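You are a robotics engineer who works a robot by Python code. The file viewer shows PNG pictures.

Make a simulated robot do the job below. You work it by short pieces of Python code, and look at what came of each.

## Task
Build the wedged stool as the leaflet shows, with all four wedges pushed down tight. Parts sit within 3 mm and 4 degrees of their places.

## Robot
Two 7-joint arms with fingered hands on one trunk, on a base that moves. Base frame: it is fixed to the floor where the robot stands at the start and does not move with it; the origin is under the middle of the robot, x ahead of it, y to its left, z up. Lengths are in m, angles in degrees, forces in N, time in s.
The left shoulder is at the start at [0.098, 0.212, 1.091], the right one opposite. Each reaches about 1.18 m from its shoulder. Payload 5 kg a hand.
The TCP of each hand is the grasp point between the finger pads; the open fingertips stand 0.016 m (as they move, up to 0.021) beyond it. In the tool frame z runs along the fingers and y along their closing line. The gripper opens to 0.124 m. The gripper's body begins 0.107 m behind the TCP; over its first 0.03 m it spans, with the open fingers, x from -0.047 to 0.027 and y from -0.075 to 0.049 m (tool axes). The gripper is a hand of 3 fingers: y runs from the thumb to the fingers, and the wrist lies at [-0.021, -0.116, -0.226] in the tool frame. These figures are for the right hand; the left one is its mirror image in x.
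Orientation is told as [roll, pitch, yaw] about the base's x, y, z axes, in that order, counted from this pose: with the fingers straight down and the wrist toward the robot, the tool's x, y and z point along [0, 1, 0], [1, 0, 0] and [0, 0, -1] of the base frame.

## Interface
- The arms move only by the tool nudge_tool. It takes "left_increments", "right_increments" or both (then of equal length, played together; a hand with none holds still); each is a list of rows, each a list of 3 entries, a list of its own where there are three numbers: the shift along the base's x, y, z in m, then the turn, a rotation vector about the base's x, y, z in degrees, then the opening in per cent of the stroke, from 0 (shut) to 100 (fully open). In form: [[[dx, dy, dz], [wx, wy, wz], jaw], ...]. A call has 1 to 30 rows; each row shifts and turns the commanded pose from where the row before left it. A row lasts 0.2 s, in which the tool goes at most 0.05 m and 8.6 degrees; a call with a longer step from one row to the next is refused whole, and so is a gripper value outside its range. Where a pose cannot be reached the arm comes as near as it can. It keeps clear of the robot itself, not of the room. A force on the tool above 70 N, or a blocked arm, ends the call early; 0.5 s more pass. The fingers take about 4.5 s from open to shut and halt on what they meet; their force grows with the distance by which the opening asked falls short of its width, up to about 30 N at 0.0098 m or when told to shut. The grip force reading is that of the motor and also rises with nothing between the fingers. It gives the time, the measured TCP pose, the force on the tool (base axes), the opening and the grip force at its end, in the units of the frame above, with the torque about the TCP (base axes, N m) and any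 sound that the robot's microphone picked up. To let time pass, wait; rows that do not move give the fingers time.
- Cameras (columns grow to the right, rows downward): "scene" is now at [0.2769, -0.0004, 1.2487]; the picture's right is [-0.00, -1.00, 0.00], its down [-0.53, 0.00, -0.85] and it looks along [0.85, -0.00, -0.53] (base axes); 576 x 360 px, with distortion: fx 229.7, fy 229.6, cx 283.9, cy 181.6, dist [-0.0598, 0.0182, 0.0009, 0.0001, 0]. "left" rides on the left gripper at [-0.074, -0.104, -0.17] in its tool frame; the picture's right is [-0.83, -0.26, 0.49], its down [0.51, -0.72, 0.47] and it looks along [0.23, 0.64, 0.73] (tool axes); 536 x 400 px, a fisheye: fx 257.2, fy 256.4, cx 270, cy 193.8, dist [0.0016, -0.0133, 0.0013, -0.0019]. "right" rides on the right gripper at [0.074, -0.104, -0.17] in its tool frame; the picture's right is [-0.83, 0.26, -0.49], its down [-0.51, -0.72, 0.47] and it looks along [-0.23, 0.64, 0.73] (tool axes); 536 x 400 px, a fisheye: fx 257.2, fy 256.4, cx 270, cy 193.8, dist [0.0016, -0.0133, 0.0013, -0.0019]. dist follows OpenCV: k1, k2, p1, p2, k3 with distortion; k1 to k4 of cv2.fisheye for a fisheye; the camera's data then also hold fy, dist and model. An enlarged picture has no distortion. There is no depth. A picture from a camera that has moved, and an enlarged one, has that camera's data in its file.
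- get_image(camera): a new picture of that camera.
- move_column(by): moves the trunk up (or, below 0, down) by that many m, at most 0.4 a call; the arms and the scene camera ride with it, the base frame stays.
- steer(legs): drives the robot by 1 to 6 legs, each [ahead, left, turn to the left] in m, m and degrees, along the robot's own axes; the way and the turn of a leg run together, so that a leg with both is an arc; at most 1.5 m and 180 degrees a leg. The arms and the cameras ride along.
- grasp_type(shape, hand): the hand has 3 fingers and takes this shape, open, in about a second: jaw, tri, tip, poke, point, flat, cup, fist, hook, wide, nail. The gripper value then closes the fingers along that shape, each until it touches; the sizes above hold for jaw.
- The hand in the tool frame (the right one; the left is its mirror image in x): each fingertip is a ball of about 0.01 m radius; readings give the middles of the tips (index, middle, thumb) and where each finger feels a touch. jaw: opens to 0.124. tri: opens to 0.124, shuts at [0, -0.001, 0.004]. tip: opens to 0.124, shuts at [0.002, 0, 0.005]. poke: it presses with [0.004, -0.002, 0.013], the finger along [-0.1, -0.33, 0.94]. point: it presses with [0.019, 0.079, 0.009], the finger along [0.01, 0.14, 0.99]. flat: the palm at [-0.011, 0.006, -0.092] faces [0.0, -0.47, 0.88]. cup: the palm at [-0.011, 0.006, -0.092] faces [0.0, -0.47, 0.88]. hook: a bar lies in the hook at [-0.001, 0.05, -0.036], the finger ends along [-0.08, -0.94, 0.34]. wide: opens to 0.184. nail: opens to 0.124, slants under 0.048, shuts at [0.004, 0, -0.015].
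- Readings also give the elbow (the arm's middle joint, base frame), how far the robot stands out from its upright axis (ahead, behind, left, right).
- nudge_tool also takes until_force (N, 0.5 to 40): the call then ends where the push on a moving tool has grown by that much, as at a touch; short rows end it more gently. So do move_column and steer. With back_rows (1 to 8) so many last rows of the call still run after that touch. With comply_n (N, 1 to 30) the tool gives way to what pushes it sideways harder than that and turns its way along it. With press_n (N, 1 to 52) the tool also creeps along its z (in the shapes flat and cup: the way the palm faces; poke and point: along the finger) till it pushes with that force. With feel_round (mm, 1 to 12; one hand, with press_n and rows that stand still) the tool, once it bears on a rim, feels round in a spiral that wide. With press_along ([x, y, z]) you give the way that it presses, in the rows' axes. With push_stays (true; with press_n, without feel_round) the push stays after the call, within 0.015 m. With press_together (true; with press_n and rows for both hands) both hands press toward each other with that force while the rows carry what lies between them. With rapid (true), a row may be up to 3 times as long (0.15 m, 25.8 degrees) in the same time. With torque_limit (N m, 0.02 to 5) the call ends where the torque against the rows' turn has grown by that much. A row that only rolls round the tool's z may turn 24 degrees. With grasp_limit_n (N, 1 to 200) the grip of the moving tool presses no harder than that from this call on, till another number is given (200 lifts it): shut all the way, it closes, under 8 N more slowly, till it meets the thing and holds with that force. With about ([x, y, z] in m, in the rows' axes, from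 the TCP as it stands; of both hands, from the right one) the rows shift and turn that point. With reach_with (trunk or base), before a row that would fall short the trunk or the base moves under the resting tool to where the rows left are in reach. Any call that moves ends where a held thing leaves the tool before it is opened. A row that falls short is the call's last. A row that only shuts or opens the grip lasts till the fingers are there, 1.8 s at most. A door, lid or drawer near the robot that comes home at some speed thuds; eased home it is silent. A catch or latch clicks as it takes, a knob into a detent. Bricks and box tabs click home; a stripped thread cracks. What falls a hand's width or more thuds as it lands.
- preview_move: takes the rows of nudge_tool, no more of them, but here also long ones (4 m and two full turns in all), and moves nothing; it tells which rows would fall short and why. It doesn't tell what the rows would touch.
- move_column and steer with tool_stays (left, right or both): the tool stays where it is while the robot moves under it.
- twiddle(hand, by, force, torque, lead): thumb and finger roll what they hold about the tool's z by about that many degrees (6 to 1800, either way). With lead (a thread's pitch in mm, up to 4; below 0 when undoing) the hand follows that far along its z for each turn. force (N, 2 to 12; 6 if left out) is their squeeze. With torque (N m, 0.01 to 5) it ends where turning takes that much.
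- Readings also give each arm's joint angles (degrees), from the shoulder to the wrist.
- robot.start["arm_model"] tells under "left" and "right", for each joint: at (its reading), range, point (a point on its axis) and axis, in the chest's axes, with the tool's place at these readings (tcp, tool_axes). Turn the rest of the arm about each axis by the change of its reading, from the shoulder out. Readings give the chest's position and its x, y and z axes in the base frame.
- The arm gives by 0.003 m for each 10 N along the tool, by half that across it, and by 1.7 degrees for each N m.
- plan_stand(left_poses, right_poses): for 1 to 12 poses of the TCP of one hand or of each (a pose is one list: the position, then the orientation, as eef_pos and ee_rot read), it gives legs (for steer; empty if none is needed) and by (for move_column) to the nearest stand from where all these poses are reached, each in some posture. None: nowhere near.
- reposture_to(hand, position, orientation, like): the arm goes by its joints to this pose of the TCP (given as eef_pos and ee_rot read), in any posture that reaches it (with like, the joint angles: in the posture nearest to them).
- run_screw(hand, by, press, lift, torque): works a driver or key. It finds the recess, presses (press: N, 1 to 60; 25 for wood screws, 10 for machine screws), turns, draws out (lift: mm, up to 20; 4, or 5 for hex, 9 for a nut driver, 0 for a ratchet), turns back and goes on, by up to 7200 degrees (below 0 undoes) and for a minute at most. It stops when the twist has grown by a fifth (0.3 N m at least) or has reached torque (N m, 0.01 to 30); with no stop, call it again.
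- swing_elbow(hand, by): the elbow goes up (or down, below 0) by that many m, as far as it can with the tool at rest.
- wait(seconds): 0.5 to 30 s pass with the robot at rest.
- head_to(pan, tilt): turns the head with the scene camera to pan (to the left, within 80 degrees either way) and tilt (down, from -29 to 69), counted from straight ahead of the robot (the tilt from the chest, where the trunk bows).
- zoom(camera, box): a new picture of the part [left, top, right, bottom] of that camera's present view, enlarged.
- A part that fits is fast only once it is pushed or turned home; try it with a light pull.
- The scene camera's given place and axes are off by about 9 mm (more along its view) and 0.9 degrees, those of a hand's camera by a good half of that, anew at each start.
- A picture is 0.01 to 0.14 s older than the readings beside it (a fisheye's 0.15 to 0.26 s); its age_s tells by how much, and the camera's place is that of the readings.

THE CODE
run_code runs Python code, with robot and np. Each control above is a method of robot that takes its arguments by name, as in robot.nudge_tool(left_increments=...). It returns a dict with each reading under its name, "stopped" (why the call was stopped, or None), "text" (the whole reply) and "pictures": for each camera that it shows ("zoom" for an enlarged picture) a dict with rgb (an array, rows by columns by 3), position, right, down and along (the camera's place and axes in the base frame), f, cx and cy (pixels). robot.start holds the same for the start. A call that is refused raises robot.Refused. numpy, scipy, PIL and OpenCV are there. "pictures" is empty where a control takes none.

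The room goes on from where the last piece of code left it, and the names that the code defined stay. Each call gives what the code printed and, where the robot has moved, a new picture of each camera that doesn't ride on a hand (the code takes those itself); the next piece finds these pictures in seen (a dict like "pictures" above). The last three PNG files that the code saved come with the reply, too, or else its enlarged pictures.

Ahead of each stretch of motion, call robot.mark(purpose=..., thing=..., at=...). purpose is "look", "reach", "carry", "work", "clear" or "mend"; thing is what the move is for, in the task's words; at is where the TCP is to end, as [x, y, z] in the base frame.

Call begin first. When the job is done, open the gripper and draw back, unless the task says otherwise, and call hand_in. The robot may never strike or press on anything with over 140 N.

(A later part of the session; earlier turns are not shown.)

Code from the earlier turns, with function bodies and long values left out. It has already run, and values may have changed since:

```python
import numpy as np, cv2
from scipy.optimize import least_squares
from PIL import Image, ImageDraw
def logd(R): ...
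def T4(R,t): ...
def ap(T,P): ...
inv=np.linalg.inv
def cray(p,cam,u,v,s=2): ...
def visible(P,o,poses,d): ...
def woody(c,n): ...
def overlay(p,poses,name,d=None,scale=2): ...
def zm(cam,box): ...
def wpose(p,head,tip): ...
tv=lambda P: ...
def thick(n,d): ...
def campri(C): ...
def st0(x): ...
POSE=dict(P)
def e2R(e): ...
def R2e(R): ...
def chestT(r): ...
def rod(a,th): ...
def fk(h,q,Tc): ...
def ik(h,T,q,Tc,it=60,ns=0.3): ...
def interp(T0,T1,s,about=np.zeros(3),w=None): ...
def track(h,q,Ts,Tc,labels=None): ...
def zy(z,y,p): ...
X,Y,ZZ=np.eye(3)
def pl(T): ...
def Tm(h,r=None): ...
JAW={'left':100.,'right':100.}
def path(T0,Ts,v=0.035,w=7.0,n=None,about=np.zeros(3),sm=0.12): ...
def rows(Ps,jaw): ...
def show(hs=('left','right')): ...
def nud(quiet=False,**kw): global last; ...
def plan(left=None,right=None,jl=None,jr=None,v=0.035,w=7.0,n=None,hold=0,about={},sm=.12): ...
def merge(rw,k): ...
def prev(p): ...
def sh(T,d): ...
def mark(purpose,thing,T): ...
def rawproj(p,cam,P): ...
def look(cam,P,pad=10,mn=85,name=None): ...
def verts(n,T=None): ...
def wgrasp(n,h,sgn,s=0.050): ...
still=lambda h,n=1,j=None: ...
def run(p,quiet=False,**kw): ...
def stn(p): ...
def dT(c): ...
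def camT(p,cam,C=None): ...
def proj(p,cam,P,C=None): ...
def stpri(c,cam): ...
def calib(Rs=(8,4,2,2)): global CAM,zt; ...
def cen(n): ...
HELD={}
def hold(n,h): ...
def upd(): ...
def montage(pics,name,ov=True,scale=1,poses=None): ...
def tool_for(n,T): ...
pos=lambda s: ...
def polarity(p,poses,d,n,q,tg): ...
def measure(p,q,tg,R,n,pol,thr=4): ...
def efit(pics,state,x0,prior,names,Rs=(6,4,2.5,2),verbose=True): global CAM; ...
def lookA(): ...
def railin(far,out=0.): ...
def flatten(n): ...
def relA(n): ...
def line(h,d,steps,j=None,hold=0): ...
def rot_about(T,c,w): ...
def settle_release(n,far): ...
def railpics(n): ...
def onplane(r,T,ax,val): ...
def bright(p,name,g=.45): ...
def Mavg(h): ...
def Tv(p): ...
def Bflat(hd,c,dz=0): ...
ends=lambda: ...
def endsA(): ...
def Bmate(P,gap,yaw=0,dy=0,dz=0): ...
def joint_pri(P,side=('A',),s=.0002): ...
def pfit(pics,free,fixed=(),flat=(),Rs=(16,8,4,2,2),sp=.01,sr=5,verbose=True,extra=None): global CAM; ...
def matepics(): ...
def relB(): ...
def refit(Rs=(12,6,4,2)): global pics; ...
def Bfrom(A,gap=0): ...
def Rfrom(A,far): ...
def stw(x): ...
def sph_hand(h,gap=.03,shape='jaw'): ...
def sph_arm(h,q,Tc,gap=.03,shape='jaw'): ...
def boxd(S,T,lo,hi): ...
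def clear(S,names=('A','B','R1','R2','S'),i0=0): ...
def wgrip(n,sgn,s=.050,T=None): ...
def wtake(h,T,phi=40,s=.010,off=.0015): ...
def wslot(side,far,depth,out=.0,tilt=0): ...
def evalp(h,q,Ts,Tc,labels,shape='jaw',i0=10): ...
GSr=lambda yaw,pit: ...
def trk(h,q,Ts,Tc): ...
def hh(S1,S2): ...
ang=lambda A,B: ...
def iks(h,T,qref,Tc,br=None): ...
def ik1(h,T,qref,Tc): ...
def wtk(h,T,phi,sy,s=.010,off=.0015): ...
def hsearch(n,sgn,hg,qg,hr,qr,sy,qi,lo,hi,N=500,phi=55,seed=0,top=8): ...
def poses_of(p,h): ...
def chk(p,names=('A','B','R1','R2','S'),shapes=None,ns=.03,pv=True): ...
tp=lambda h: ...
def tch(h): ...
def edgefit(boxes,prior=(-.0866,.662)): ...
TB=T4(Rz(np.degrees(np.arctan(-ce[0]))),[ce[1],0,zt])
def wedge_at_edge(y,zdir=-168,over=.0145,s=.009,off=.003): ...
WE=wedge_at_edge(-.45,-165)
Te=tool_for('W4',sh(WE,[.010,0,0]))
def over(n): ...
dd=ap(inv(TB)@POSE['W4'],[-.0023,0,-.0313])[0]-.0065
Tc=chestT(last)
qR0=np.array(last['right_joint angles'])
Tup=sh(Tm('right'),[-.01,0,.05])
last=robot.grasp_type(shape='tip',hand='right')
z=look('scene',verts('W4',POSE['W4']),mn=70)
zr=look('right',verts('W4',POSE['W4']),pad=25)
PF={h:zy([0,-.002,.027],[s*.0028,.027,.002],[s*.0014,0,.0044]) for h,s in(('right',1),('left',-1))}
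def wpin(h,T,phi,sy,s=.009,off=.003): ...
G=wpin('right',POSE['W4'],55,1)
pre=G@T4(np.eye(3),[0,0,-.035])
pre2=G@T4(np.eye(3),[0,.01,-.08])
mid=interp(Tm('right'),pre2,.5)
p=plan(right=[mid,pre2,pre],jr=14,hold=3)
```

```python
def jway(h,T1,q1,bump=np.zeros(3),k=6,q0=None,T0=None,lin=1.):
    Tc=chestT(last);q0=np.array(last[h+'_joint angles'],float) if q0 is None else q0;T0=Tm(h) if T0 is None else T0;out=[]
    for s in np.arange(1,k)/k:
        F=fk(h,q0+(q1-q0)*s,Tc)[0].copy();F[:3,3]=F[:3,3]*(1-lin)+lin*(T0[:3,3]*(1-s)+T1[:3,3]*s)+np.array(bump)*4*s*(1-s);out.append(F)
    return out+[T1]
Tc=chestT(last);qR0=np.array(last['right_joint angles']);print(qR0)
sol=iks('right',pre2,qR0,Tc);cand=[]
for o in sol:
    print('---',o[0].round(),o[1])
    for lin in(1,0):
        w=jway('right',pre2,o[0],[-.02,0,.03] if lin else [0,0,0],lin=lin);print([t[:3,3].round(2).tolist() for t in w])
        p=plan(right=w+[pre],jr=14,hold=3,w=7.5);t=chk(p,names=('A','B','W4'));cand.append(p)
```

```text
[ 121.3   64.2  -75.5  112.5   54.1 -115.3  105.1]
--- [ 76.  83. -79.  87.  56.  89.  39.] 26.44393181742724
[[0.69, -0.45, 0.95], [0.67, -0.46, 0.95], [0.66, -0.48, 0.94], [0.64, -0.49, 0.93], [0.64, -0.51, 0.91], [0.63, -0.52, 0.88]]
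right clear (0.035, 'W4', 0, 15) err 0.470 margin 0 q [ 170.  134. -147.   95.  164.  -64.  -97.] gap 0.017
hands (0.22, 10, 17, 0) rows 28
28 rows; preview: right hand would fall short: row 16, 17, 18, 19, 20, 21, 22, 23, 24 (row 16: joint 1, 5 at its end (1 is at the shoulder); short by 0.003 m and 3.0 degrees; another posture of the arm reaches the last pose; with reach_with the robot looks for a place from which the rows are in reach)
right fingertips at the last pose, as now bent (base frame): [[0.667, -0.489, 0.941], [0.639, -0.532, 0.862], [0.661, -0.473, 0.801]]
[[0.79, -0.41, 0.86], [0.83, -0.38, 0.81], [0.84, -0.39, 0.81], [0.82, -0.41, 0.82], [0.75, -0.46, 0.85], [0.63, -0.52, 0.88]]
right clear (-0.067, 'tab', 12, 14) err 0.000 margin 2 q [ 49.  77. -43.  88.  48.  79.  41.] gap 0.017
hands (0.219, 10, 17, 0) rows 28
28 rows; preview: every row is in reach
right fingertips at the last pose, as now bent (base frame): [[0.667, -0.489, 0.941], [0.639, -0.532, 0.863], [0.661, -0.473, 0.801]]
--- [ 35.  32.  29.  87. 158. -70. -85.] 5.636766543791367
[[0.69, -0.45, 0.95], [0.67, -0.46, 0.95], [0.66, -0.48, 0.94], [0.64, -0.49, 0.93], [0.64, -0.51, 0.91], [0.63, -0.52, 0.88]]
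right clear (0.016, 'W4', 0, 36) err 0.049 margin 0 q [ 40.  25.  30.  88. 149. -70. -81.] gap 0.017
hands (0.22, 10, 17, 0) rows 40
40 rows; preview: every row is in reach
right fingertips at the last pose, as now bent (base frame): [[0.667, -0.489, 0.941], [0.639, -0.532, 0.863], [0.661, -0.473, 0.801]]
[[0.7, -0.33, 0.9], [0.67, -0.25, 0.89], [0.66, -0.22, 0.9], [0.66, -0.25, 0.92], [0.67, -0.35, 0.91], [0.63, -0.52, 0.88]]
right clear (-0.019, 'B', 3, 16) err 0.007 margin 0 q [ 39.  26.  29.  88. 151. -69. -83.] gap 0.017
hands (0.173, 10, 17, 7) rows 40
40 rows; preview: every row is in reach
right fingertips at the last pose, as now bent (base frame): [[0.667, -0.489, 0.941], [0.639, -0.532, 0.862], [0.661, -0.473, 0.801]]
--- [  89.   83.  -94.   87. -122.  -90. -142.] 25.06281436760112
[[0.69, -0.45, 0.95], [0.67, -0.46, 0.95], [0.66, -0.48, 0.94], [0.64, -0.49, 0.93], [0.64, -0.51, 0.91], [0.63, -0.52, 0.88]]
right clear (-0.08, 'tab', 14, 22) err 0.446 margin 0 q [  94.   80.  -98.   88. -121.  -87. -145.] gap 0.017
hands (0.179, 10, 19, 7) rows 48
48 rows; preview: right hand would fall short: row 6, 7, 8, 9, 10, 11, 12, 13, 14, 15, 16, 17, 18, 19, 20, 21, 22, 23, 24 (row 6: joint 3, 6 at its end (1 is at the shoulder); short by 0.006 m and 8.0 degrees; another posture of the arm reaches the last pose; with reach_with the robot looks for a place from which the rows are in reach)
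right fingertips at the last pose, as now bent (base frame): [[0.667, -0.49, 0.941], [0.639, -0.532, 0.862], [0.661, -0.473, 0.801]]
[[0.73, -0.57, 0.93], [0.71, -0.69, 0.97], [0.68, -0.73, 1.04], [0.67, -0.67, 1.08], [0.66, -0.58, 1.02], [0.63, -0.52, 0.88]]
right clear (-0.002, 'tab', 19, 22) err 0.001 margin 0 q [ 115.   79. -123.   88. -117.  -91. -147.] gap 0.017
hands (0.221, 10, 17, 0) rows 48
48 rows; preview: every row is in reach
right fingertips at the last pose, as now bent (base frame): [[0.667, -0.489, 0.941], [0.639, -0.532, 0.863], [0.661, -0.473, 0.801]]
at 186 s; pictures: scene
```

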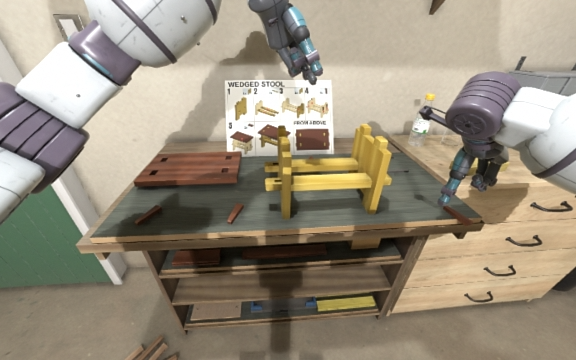

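```python
def jway(h,T1,q1,bump=np.zeros(3),k=10,q0=None,T0=None):
    Tc=chestT(last);q0=np.array(last[h+'_joint angles'],float) if q0 is None else q0;T0=Tm(h) if T0 is None else T0;out=[]
    for s in np.arange(1,k)/k:
        q=q0+(q1-q0)*s;t=T0[:3,3]*(1-s)+T1[:3,3]*s+np.array(bump)*4*s*(1-s)
        for it in range(25):
            F,P,A=fk(h,q,Tc);J=np.cross(A,F[:3,3]-P).T[:,:4];q[:4]+=.5*np.degrees(J.T@np.linalg.solve(J@J.T+1e-4*np.eye(3),t-F[:3,3]))
        out.append(F.copy())
    return out+[T1]
cand=[]
for qs in([76,83,-79,87,56,89,39],[50,77,-44,88,48,79,41]):
    q1=ik('right',pre2,qs,Tc,30,0)[0]
    p=plan(right=jway('right',pre2,q1,[-.0,0,.04])+[pre],jr=14,hold=3,w=7.5);t=chk(p,names=('A','B','W4'));cand.append(p)
```

```text
right clear (0.016, 'W4', 0, 23) err 0.000 margin 2 q [ 87.  80. -90.  88.  57.  86.  36.] gap 0.017
hands (0.219, 10, 17, 0) rows 27
27 rows; preview: every row is in reach
right fingertips at the last pose, as now bent (base frame): [[0.667, -0.49, 0.941], [0.639, -0.532, 0.862], [0.661, -0.473, 0.801]]
right clear (0.037, 'W4', 0, 15) err 0.470 margin 0 q [ 170.  134. -147.   95.  164.  -64.  -97.] gap 0.017
hands (0.22, 10, 17, 0) rows 27
27 rows; preview: right hand would fall short: row 16, 17, 18, 19, 20, 21, 22, 23 (row 16: joint 1, 5 at its end (1 is at the shoulder); short by 0.007 m and 6.0 degrees; another posture of the arm reaches the last pose; with reach_with the robot looks for a place from which the rows are in reach)
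right fingertips at the last pose, as now bent (base frame): [[0.667, -0.489, 0.941], [0.639, -0.532, 0.863], [0.662, -0.473, 0.801]]
at 186 s; pictures: scene
```

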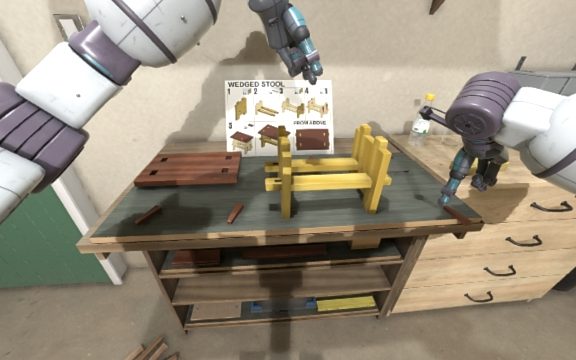

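```python
mark('reach','wedge',G)
p=cand[0];nud(right_increments=p['right_increments'][:10])
qn=np.array(last['right_joint angles']);q1=ik('right',pre2,[76,83,-79,87,56,89,39],chestT(last),30,0)[0]
p=plan(right=jway('right',pre2,q1,[0,0,.012],k=7)+[pre],jr=14,hold=3,w=7.5);t=chk(p,names=('A','B','W4'))
```

```text
right p [0.6817, -0.4725, 0.9506] e [33.5, -18.4, -22.8] F [0.3, 0.0, 0.3] M [-0.04, 0.04, -0.01] gap 0.0193 gf 0.1 q [108.0, 100.0, -76.0, 124.0, 54.0, -28.0, 77.0] elb [0.0603, -0.6882, 1.1121]
t 188.2 stopped: None | right joints allow a turn about the tool's z of: [120.0, -10.0]
right clear (0.016, 'W4', 0, 14) err 0.000 margin 21 q [  96.   80. -101.   88.   59.   88.   35.] gap 0.017
hands (0.438, 10, 17, 0) rows 18
18 rows; preview: every row is in reach
right fingertips at the last pose, as now bent (base frame): [[0.664, -0.479, 0.89], [0.635, -0.535, 0.864], [0.663, -0.478, 0.854]]
at 188 s; pictures: scene
```

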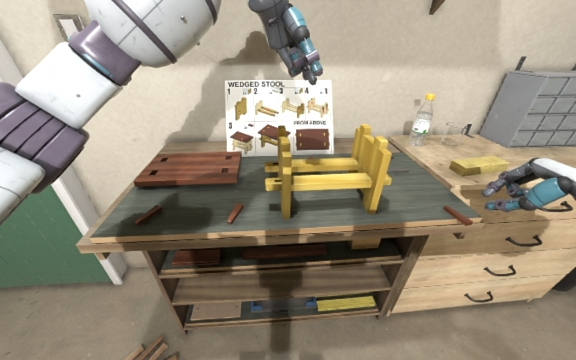

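```python
run(p);tch('right')
def wpics(n,cams,mn=70,extra=None):
    V=verts(n,POSE[n]);V=V if extra is None else np.r_[V,extra]
    return [look(c,V,pad=10 if c=='scene' else 20,mn=mn if c=='scene' else 85) for c in cams]
ps=wpics('W4',['scene','right'],extra=tp('right')[[0,2]]);montage(ps,'m.png')
```

```text
right p [0.6619, -0.4827, 0.8732] e [123.0, -82.7, -72.3] F [-0.1, 0.3, 0.0] M [-0.03, -0.03, 0.0] gap 0.0183 gf 0.1 q [95.0, 80.0, -99.0, 88.0, 59.0, 87.0, 35.0] elb [0.1963, -0.6763, 1.0269]
t 192.0 stopped: None | left_mean force: [0.02, 0.07, 0.31] | right_mean force: [0.16, 0.26, -0.14] | right joints allow a turn about the tool's z of: [120.0, -250.0]
 tips [[0.0012, 0.0174, 0.0046], [-0.013, -0.0045, -0.0575], [-0.0006, -0.0188, 0.0032]] touch None gap 0.0183 gf 0.1 F [0.16, 0.26, -0.14] [-0.1, 0.3, 0.0] p [0.6619, -0.4827, 0.8732] t 192.0
at 192 s; pictures: scene, m.png
```

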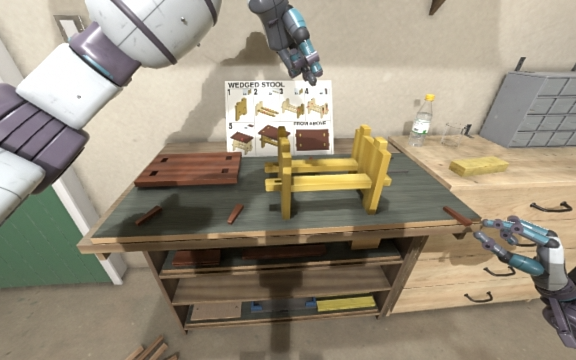

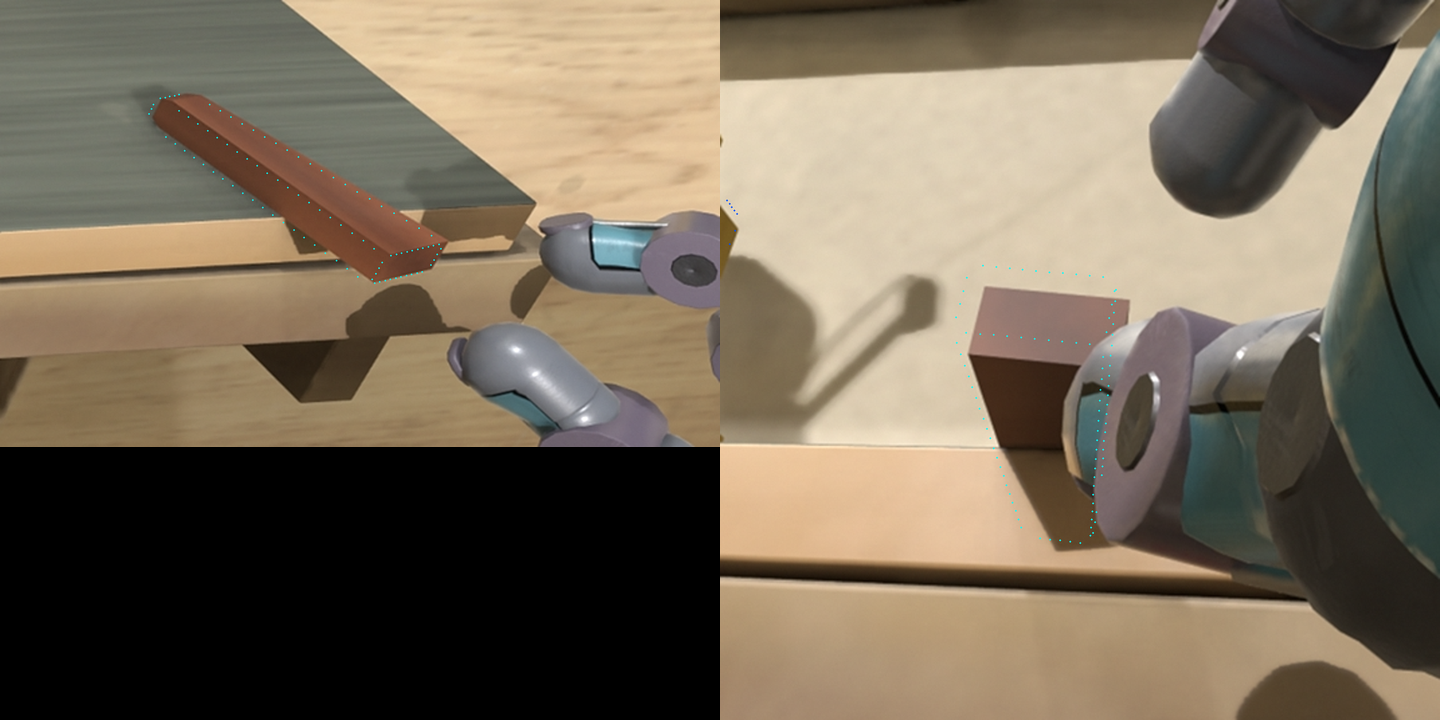

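```python
def proj(p,P):
    Q=ap(inv(camT(p,p['cam'])),np.atleast_2d(P));return np.c_[Q[:,0]/Q[:,2]*p['f']+p['cx'],Q[:,1]/Q[:,2]*p['f']+p['cy']],Q[:,2]
def mont2(pics,name,balls=(),poses=None):
    ims=[]
    for p in pics:
        if p is None: continue
        im=overlay(p,poses or POSE,None,scale=2);dr=ImageDraw.Draw(im)
        for c,r in balls:
            (q,),(d,)=proj(p,c);u,v=(q+.5)*2-.5;R=r/d*p['f']*2;dr.ellipse([u-R,v-R,u+R,v+R],outline=(255,0,0));dr.ellipse([u-2,v-2,u+2,v+2],fill=(255,0,0))
        ims.append(im.resize((720,int(im.height*720/im.width)),Image.LANCZOS))
    rn=[ims[i:i+2] for i in range(0,len(ims),2)];H=[max(i.height for i in r) for r in rn];M=Image.new('RGB',(720*min(2,len(ims)),sum(H)))
    for i,r in enumerate(rn):
        for j,im in enumerate(r):M.paste(im,(720*j,sum(H[:i])))
    M.save(name)
```

```text
at 192 s; pictures: none, as the robot has not moved
```

```python
import linecache,ast
src=None
for k in sorted([k for k in linecache.cache if str(k).startswith('code')],key=lambda s:int(s[4:])):
    t=''.join(linecache.cache[k][2])
    for nd in ast.parse(t).body:
        if isinstance(nd,ast.FunctionDef) and nd.name=='proj' and len(nd.args.args)>2: src=ast.get_source_segment(t,nd)
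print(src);exec(src)
def mont2(pics,name,balls=(),poses=None):
    ims=[]
    for p in pics:
        if p is None: continue
        im=overlay(p,poses or POSE,None,scale=2);dr=ImageDraw.Draw(im)
        for c,r in balls:
            q=proj(p,p['cam'],np.atleast_2d(c))[0];d=ap(inv(camT(p,p['cam'])),c)[2];u,v=(q+.5)*2-.5;R=abs(r/d*p['f']*2);dr.ellipse([u-R,v-R,u+R,v+R],outline=(255,0,0));dr.ellipse([u-2,v-2,u+2,v+2],fill=(255,0,0))
        ims.append(im.resize((720,int(im.height*720/im.width)),Image.LANCZOS))
    rn=[ims[i:i+2] for i in range(0,len(ims),2)];H=[max(i.height for i in r) for r in rn];M=Image.new('RGB',(720*min(2,len(ims)),sum(H)))
    for i,r in enumerate(rn):
        for j,im in enumerate(r):M.paste(im,(720*j,sum(H[:i])))
    M.save(name)
def balls(h,T=None):
    t=ap(Tm(h) if T is None else T,np.array(last[h+'_fingertips']));return [(t[0],.008),(t[2],.009)]
s=ps[1]['rgb'].shape[1]*2/720
ps[1]['mask']=[np.array([[0,435],[720,435],[720,720],[0,720]])*s,np.array([[335,440],[350,360],[410,310],[720,200],[720,440]])*s]
POSE_W=POSE['W4'].copy()
pfit(ps,['W4'],flat=['W4'],Rs=(20,10,5,3,2),sp=.0005,sr=.5)
print((Tv(ps[1])[:3,3]-Tm('right')[:3,3]).round(4),logd(Tv(ps[1])[:3,:3]@Tm('right')[:3,:3].T).round(2))
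mont2(ps,'m.png',balls('right',Tv(ps[1])))
```

```text
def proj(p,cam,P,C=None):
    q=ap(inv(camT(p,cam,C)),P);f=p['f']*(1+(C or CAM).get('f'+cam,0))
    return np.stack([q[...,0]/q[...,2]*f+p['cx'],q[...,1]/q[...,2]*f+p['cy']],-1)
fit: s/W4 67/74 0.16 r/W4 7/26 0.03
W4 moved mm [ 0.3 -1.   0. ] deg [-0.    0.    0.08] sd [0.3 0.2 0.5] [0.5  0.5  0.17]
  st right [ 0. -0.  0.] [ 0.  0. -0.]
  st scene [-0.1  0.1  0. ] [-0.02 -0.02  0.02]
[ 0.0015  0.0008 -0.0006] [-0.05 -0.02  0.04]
at 192 s; pictures: m.png
```

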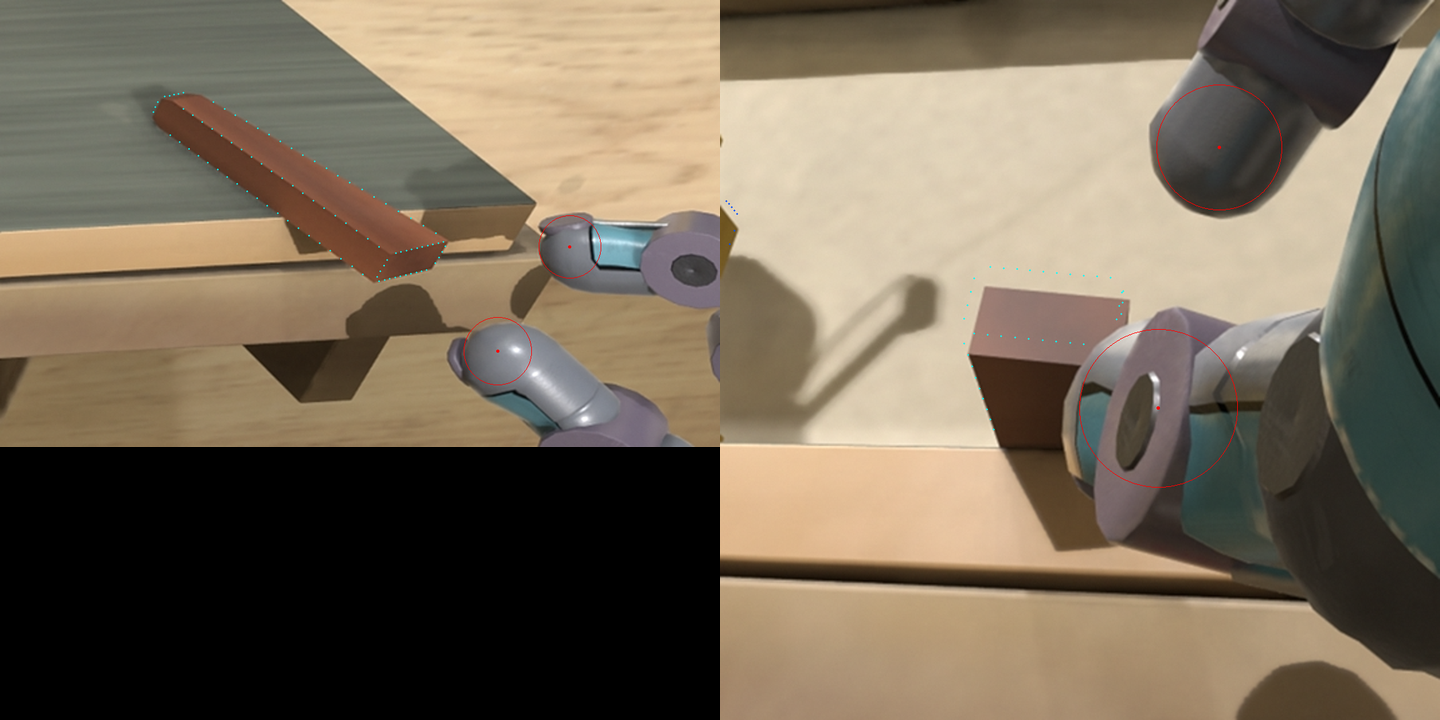

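```python
def px(p,uv): s=p['rgb'].shape[1]/720;return (np.array(uv,float)+.5)*s-.5
Wc=ap(POSE['W4'],np.array([[-.0101,.00495,0],[.0101,.00495,0],[-.0101,-.00495,0]]));B0=np.array([b[0] for b in balls('right',Tv(ps[1]))])
def f(d): return np.r_[(proj(ps[1],'right',Wc-d)-px(ps[1],[[265,287],[409,300],[249,355]])).ravel(),(proj(ps[0],'scene',B0+d)-px(ps[0],[[571,254],[497,358]])).ravel()]
s=least_squares(f,np.zeros(3));print(s.x*1000,s.fun.round(1))
Tact=sh(Tv(ps[1]),s.x);print('tips in wedge frame',ap(inv(POSE['W4']),B0+s.x).round(4))
PF={h:zy([0,-.0017,.027],[s*.0023,.027,.0017],[s*.0008,-.0003,.004]) for h,s in(('right',1),('left',-1))}
G=wpin('right',POSE['W4'],55,1);d=G[:3,3]-Tact[:3,3];print(d,ap(inv(POSE['W4']),B0+s.x+d).round(4),ap(inv(TB),B0+s.x+d).round(4))
```

```text
[-2.2478  0.8091  1.6454] [ 1.2 -1.9  3.8 -1.2  0.7 -2.5  4.4 -4.7  5.6 -4. ]
tips in wedge frame [[ 0.0211  0.0169  0.0195]
 [ 0.0188 -0.0193  0.0197]]
[0.0231 0.0239 0.0008] [[ 0.0046  0.0177 -0.0093]
 [ 0.0023 -0.0185 -0.0091]] [[-0.0148 -0.4554  0.0226]
 [-0.0155 -0.4532 -0.0136]]
at 192 s; pictures: none, as the robot has not moved
```

```python
mark('reach','wedge',G)
run(plan(right=T4(G[:3,:3],Tm('right')[:3,3]+d),n=5,hold=2),until_force=2.5);tch('right')
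ps=wpics('W4',['scene','right'],mn=50,extra=tp('right')[[0,2]]);mont2(ps,'m.png',balls('right',Tv(ps[1])))
```

```text
right p [0.6852, -0.4591, 0.8738] e [129.4, -83.9, -78.5] F [0.9, 0.0, -0.5] M [-0.02, -0.01, -0.01] gap 0.0183 gf 0.0 q [95.0, 78.0, -98.0, 87.0, 58.0, 85.0, 33.0] elb [0.2123, -0.6703, 1.0178]
t 194.1 stopped: None | left_mean force: [-0.21, 0.04, 0.11] | right_mean force: [0.39, -0.17, -0.52] | right joints allow a turn about the tool's z of: [120.0, -230.0]
 tips [[0.0012, 0.0174, 0.0046], [-0.013, -0.0045, -0.0575], [-0.0006, -0.0188, 0.0032]] touch None gap 0.0183 gf 0.0 F [0.39, -0.17, -0.52] [0.9, 0.0, -0.5] p [0.6852, -0.4591, 0.8738] t 194.1
at 194 s; pictures: scene, m.png
```

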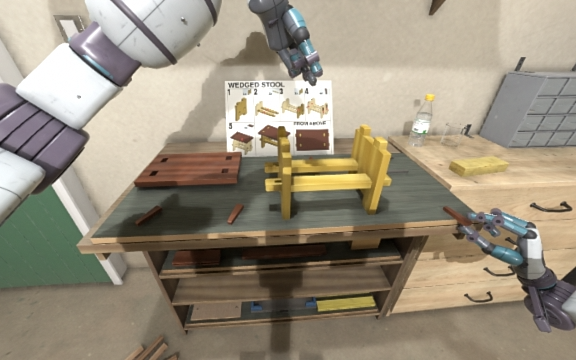

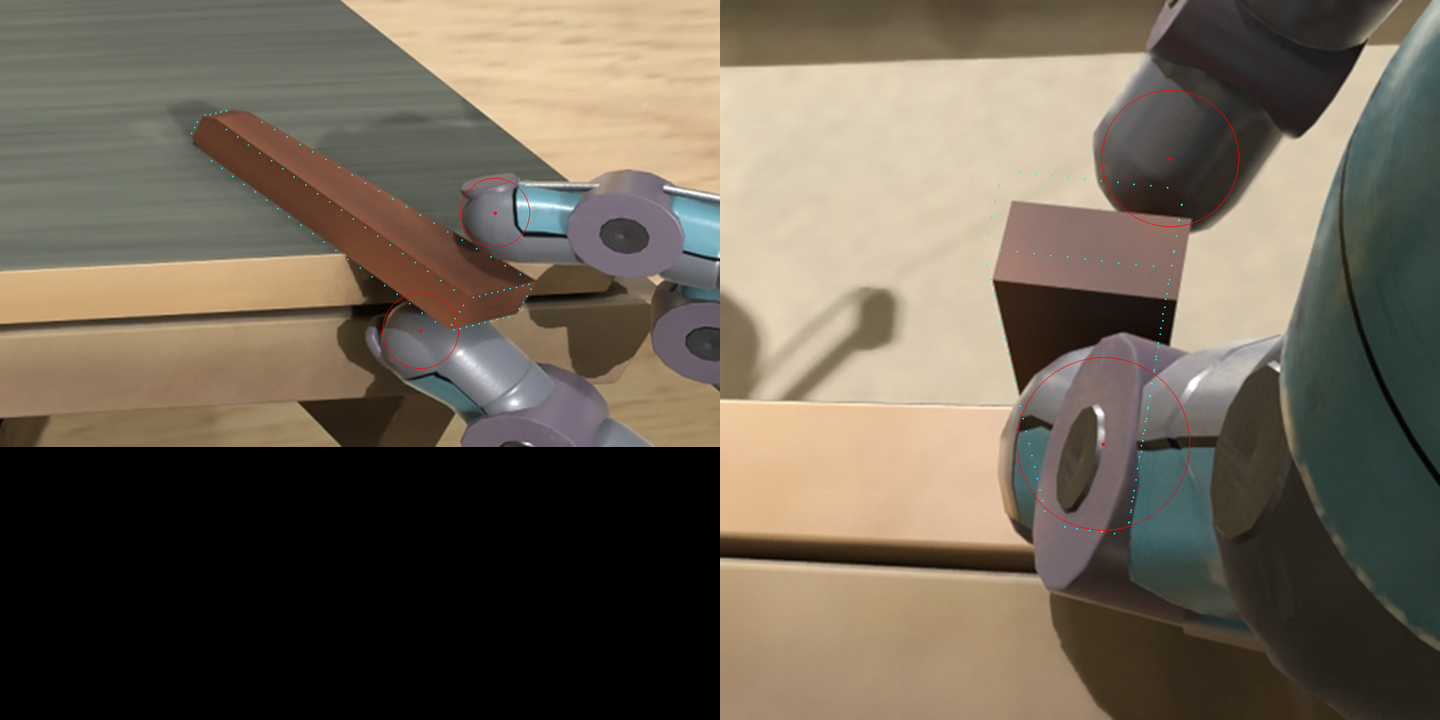

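```python
Wc=ap(POSE['W4'],np.array([[-.0101,.00495,0],[.0101,.00495,0],[-.0101,-.00495,0],[.0101,-.00495,0]]));B0=np.array([b[0] for b in balls('right',Tv(ps[1]))])
def f(d): return np.r_[(proj(ps[1],'right',Wc-d)-px(ps[1],[[292,201],[471,219],[273,279],[456,300]])).ravel(),(proj(ps[0],'scene',B0+d)-px(ps[0],[[494,224],[418,344]])).ravel()]
s=least_squares(f,np.zeros(3));print(s.x*1000,s.fun.round(1));print('tips in wedge frame',ap(inv(POSE['W4']),B0+s.x).round(4))
z=look('scene',B0,pad=2,mn=30);z['rgb'].shape;overlay(z,{},'z.png')
```

```text
[-2.9767  0.4484  1.5856] [ 1.2 -2.2  3.  -1.8  1.1 -2.3  4.2 -2.7  8.9 -6.2  9.8 -7.5]
tips in wedge frame [[ 0.0048  0.0184 -0.0092]
 [ 0.0032 -0.0178 -0.0094]]
out of view scene [465.5118 220.9101]
Traceback (most recent call last):
  File "code104", line 4, in <module>
    z=look('scene',B0,pad=2,mn=30);z['rgb'].shape;overlay(z,{},'z.png')
                                   ~^^^^^^^
TypeError: 'NoneType' object is not subscriptable
at 194 s; pictures: none, as the robot has not moved
```

```python
last=robot.wait(seconds=.5);tch('right')
ps=wpics('W4',['scene','right'],mn=50,extra=tp('right')[[0,2]]);mont2(ps,'m.png',balls('right',Tv(ps[1])));print([p.get('age_s') for p in ps],[p['rgb'].shape for p in ps])
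```

```text
tips [[0.0012, 0.0174, 0.0046], [-0.013, -0.0045, -0.0575], [-0.0006, -0.0188, 0.0032]] touch None gap 0.0183 gf 0.0 F [0.06, -0.58, 0.11] [-0.2, 0.0, 0.5] p [0.6852, -0.4591, 0.8737] t 194.6
[0.046, 0.247] [(358, 576, 3), (536, 536, 3)]
at 195 s; pictures: scene, m.png
```

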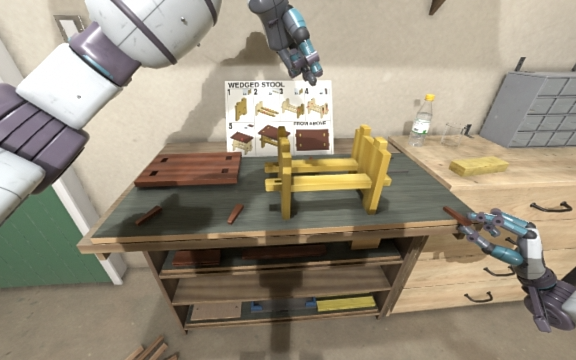

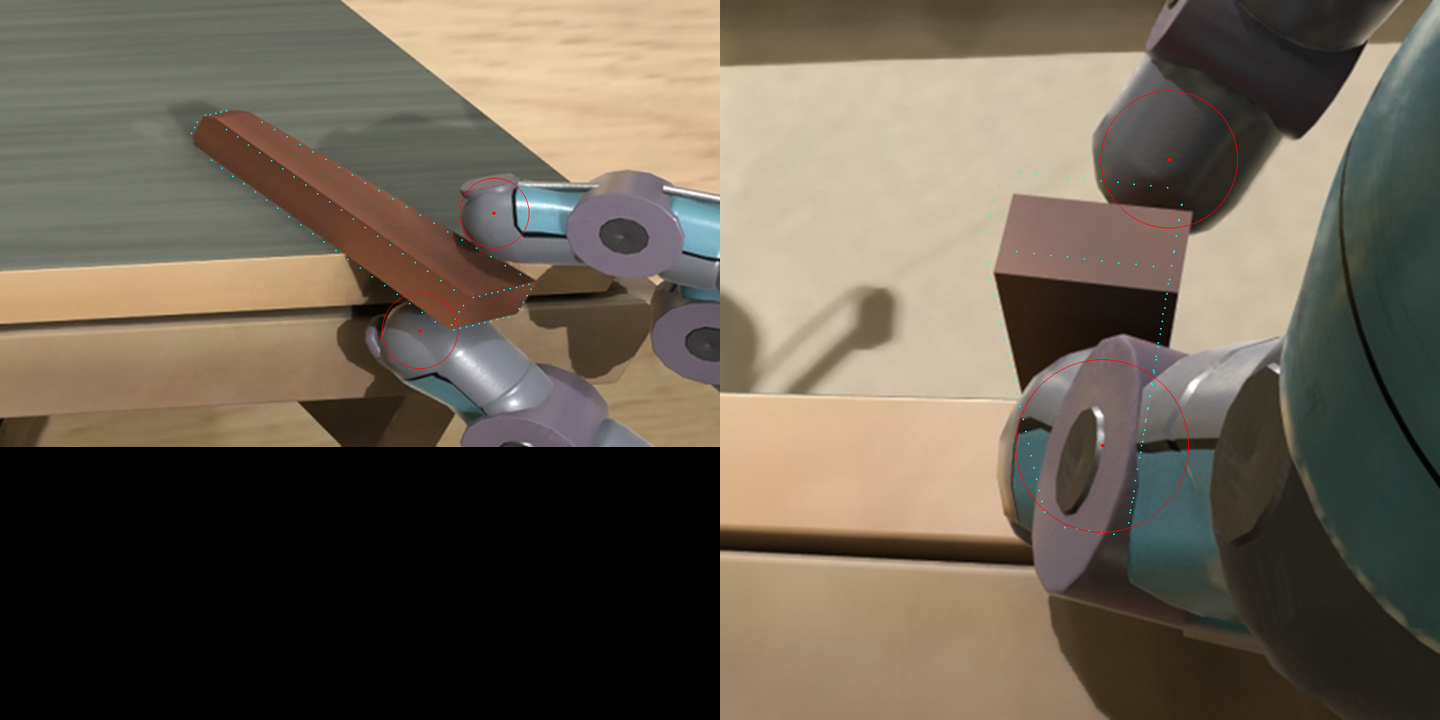

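```python
def ray(p,uv): u,v=px(p,uv);return cray(p,p['cam'],u,v,1)
def tri2(a,b):
    (o1,d1),(o2,d2)=a,b;t=np.linalg.lstsq(np.c_[d1,-d2],o2-o1,rcond=None)[0];return o1+d1*t[0],o2+d2*t[1]
for nm,a,b in[('top sq',[476,295],[293,194]),('top sl',[536,283],[472,211]),('bot sq',[457,326],[275,272]),('bot sl',[518,314],[457,292]),('index',[499,225],[449,157])]:
    A_,B_=tri2(ray(ps[0],a),ray(ps[1],b));print(nm,(ap(inv(POSE['W4']),A_)*1000).round(1),(ap(inv(POSE['W4']),B_)*1000).round(1))
print(ray(ps[0],a),ray(ps[1],b))
z=zm('scene',[450,206,490,231]);Image.fromarray(z['rgb']).resize((1152,720),Image.BICUBIC).save('z.png')
zl=look('left',verts('W4',POSE['W4']),mn=60,name='zl.png')
```

```text
top sq [-6.6  5.1 -0.1] [-8.5  2.8 -1. ]
top sl [12.2  4.  -0.3] [11.2  2.9 -0.9]
bot sq [-6.4 -4.6 -0.3] [-8.4 -6.9 -1.1]
bot sl [12.4 -5.5 -0.2] [11.  -7.  -0.9]
index [ 6.1 15.1 -9.5] [ 6.3 15.3 -9.4]
(array([0.2651, 0.0022, 1.2503]), array([ 0.5867, -0.637 , -0.5001])) (array([ 0.521 , -0.535 ,  0.7665]), array([0.7504, 0.3531, 0.5587]))
at 195 s; pictures: z.png, zl.png
```

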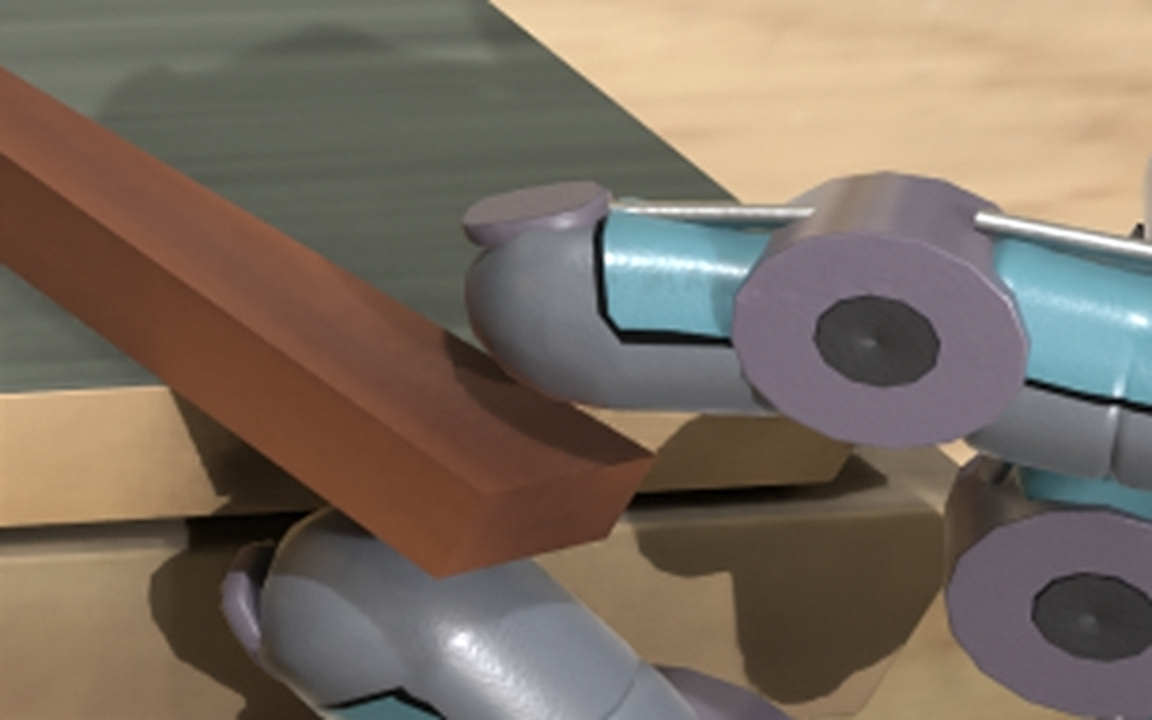

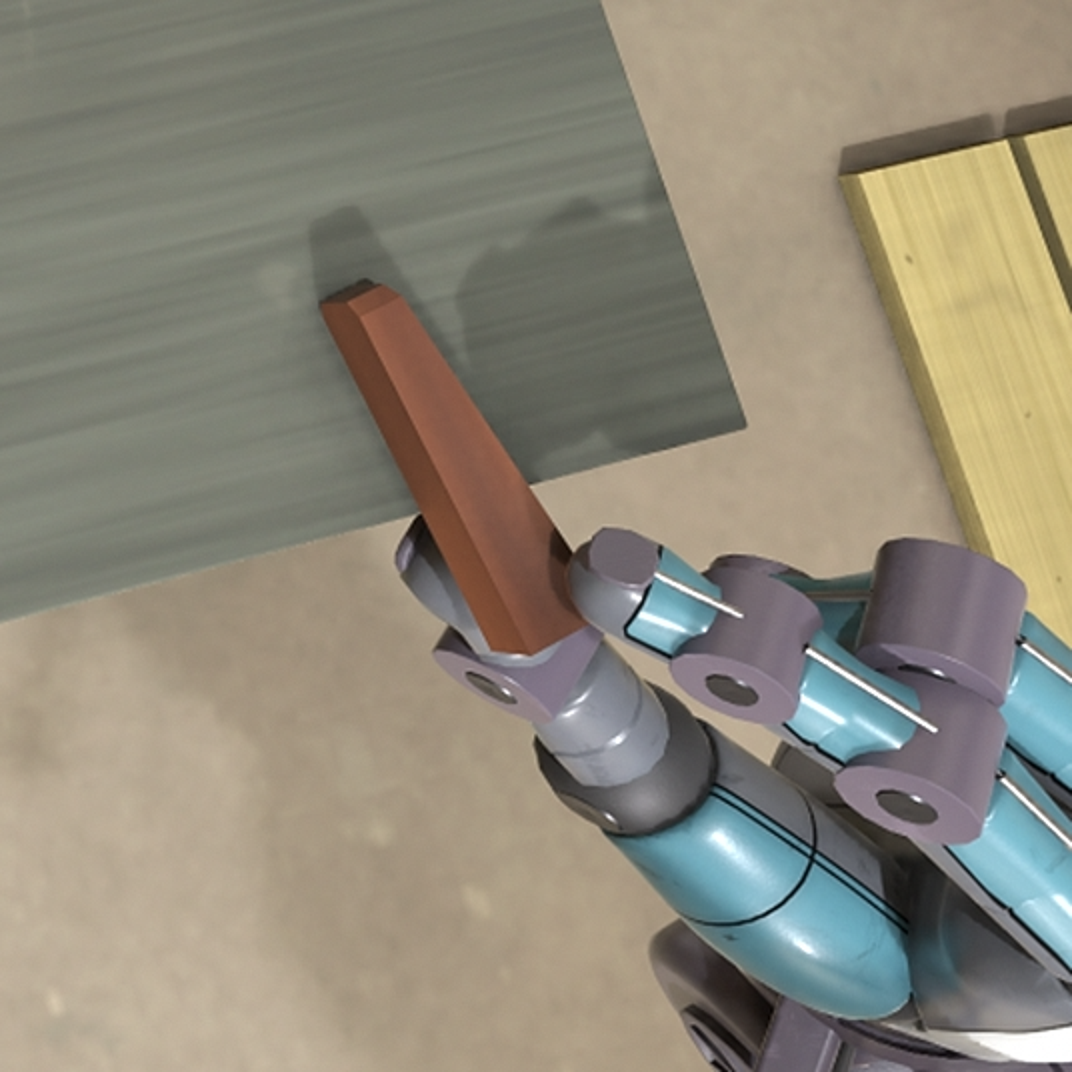

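```python
def triN(rs):
    A=sum(np.eye(3)-np.outer(d,d) for o,d in rs);b=sum((np.eye(3)-np.outer(d,d))@o for o,d in rs);return np.linalg.solve(A,b)
o={}
for nm,a,b,c in[('top sq',[488,494],[293,194],[528,653]),('bot sq',[440,578],[275,272],[492,648]),('top sl',[655,456],[472,211],[596,620]),('index',[560,303],[449,157],[607,577])]:
    rs=[cray(z,'scene',*a),ray(ps[1],b),cray(zl,'left',*c)];o[nm]=[ap(inv(POSE['W4']),triN([rs[i] for i in k]))*1000 for k in([0,1,2],[0,1],[1,2],[0,2])];print(nm,np.round(o[nm],1).tolist())
off=(np.array(o['top sq'])-[-10.1,4.95,0]+np.array(o['bot sq'])-[-10.1,-4.95,0]+np.array(o['top sl'])-[10.1,4.95,0])/3;print((o['index']-off).round(1))
```

```text
top sq [[-7.6, 3.1, -2.1], [-7.9, 3.4, -0.6], [-9.6, 5.4, -5.1], [-5.1, 1.1, -2.5]]
bot sq [[-7.4, -6.8, -2.0], [-7.8, -6.6, -0.5], [-9.3, -4.5, -4.9], [-4.7, -9.0, -2.3]]
top sl [[11.1, 2.8, -1.4], [11.7, 3.5, -0.5], [10.1, 3.0, -2.7], [11.7, 2.0, -1.6]]
index [[6.5, 15.1, -11.6], [6.2, 15.6, -9.8], [4.8, 17.9, -14.6], [9.1, 12.3, -12.2]]
[[  4.4  17.1  -9.7]
 [  4.2  17.1  -9.3]
 [  4.3  18.2 -10.3]
 [  5.1  15.9 -10.1]]
at 195 s; pictures: none, as the robot has not moved
```

```python
d=np.array([0,0,.0015])-POSE['W4'][:3,0]*.0007
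nud(quiet=True,right_increments=[[d.tolist(),[0,0,0],14]]+still('right',3,0),grasp_limit_n=15);tch('right')
ps=wpics('W4',['scene','right','left'],mn=50,extra=tp('right')[[0,2]]);mont2(ps,'m.png',balls('right',Tv(ps[1])))
```

```text
tips [[0.0033, 0.0114, 0.0051], [-0.0126, -0.005, -0.0691], [-0.0006, -0.0131, 0.0029]] touch [[0.0022, 0.0053, 0.0046], None, [0.0017, -0.0057, 0.004]] gap 0.0086 gf 14.8 F [0.08, 0.2, 0.02] [0.3, -0.1, 0.1] p [0.6854, -0.4585, 0.8764] t 196.7
at 197 s; pictures: scene, m.png
```

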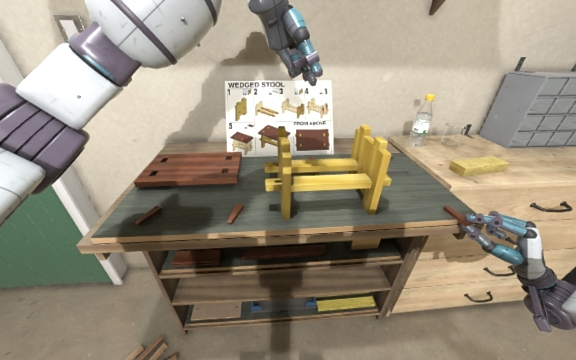

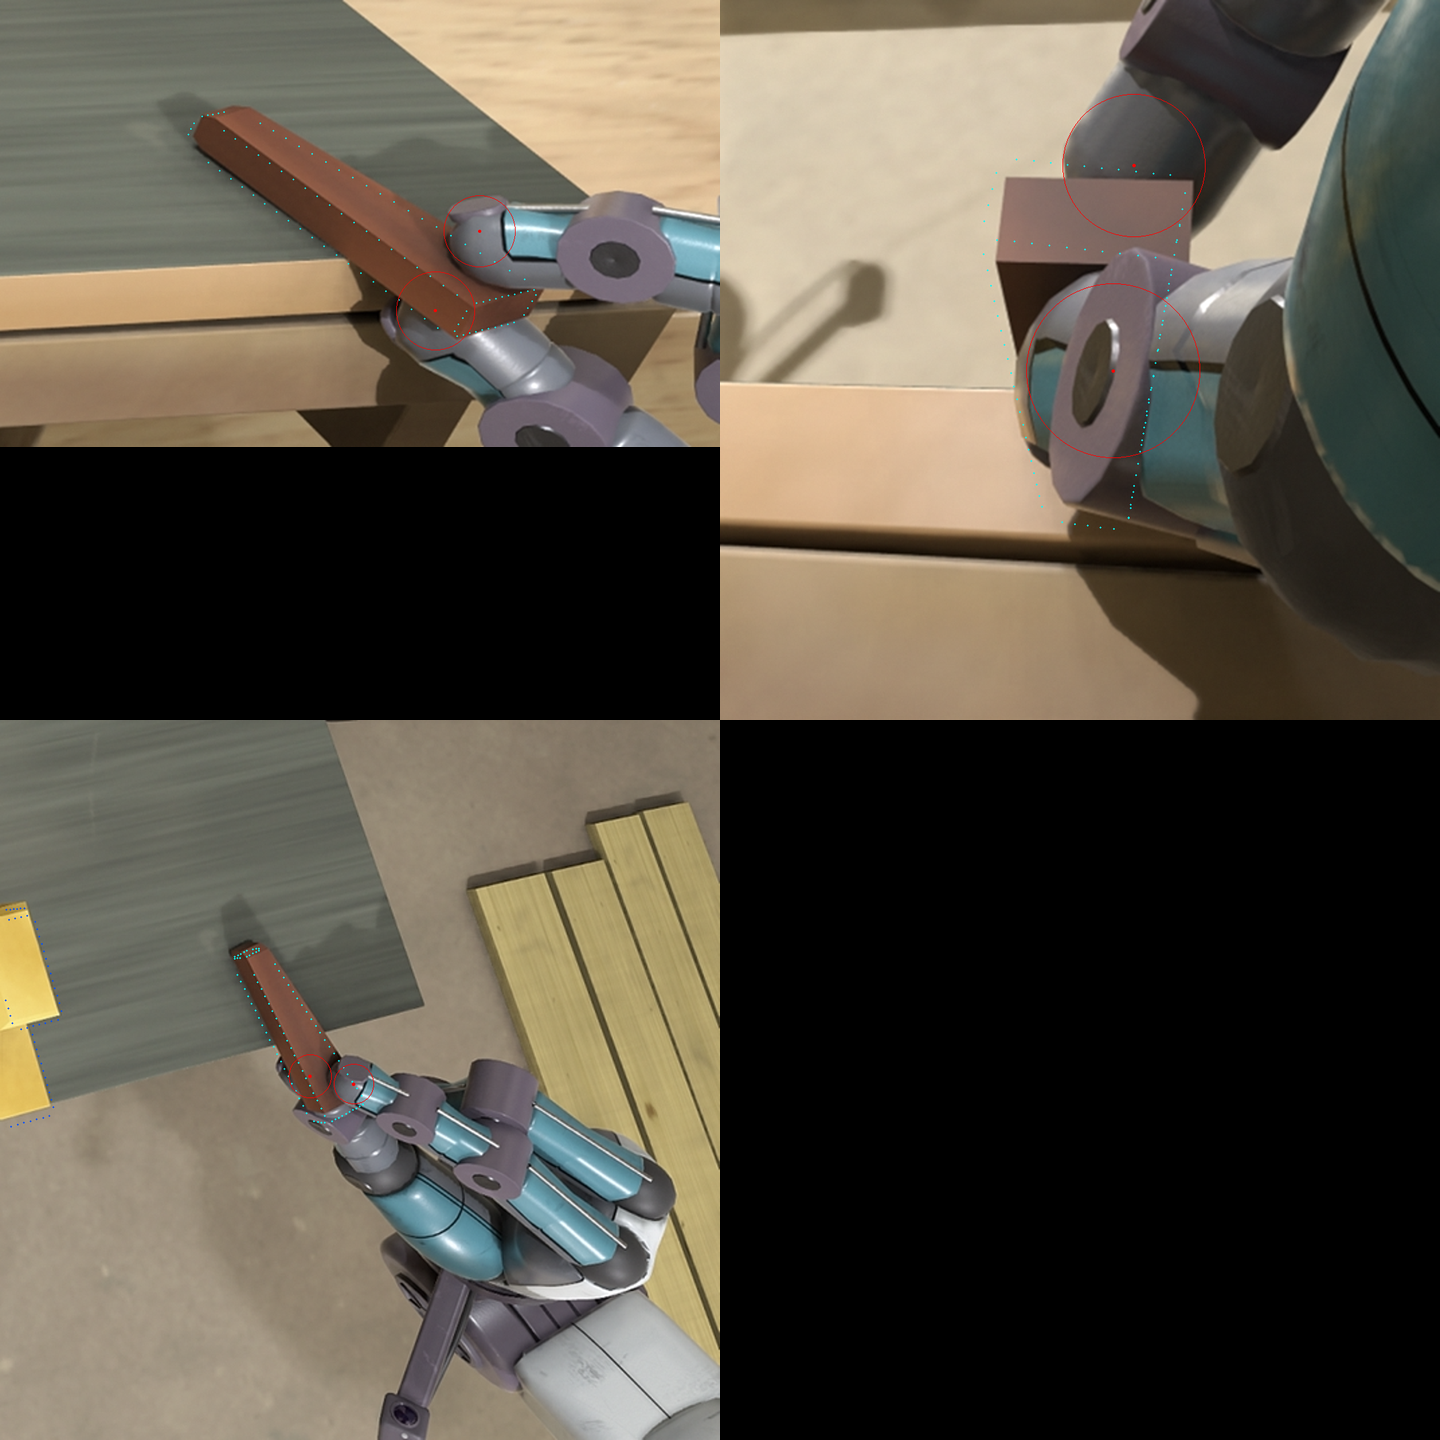

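```python
Wi=wslot('B',1,-.008,.004);mark('carry','wedge',wpin('right',Wi,55,1));hold('W4','right')
nud(quiet=True,right_increments=line('right',ZZ,[.002,.003],hold=4));tch('right');upd()
ps=wpics('W4',['scene','right','left'],mn=50,extra=tp('right')[[0,2]]);mont2(ps,'m.png')
```

```text
tips [[0.0033, 0.0114, 0.0051], [-0.0131, -0.0026, -0.0704], [-0.0006, -0.0131, 0.0029]] touch [[0.0028, 0.0044, 0.0041], None, [0.001, -0.0051, 0.0038]] gap 0.0086 gf 15.1 F [-0.05, -0.11, -0.05] [-0.3, 0.2, 0.5] p [0.6844, -0.4579, 0.8806] t 198.0
at 198 s; pictures: scene, m.png
```

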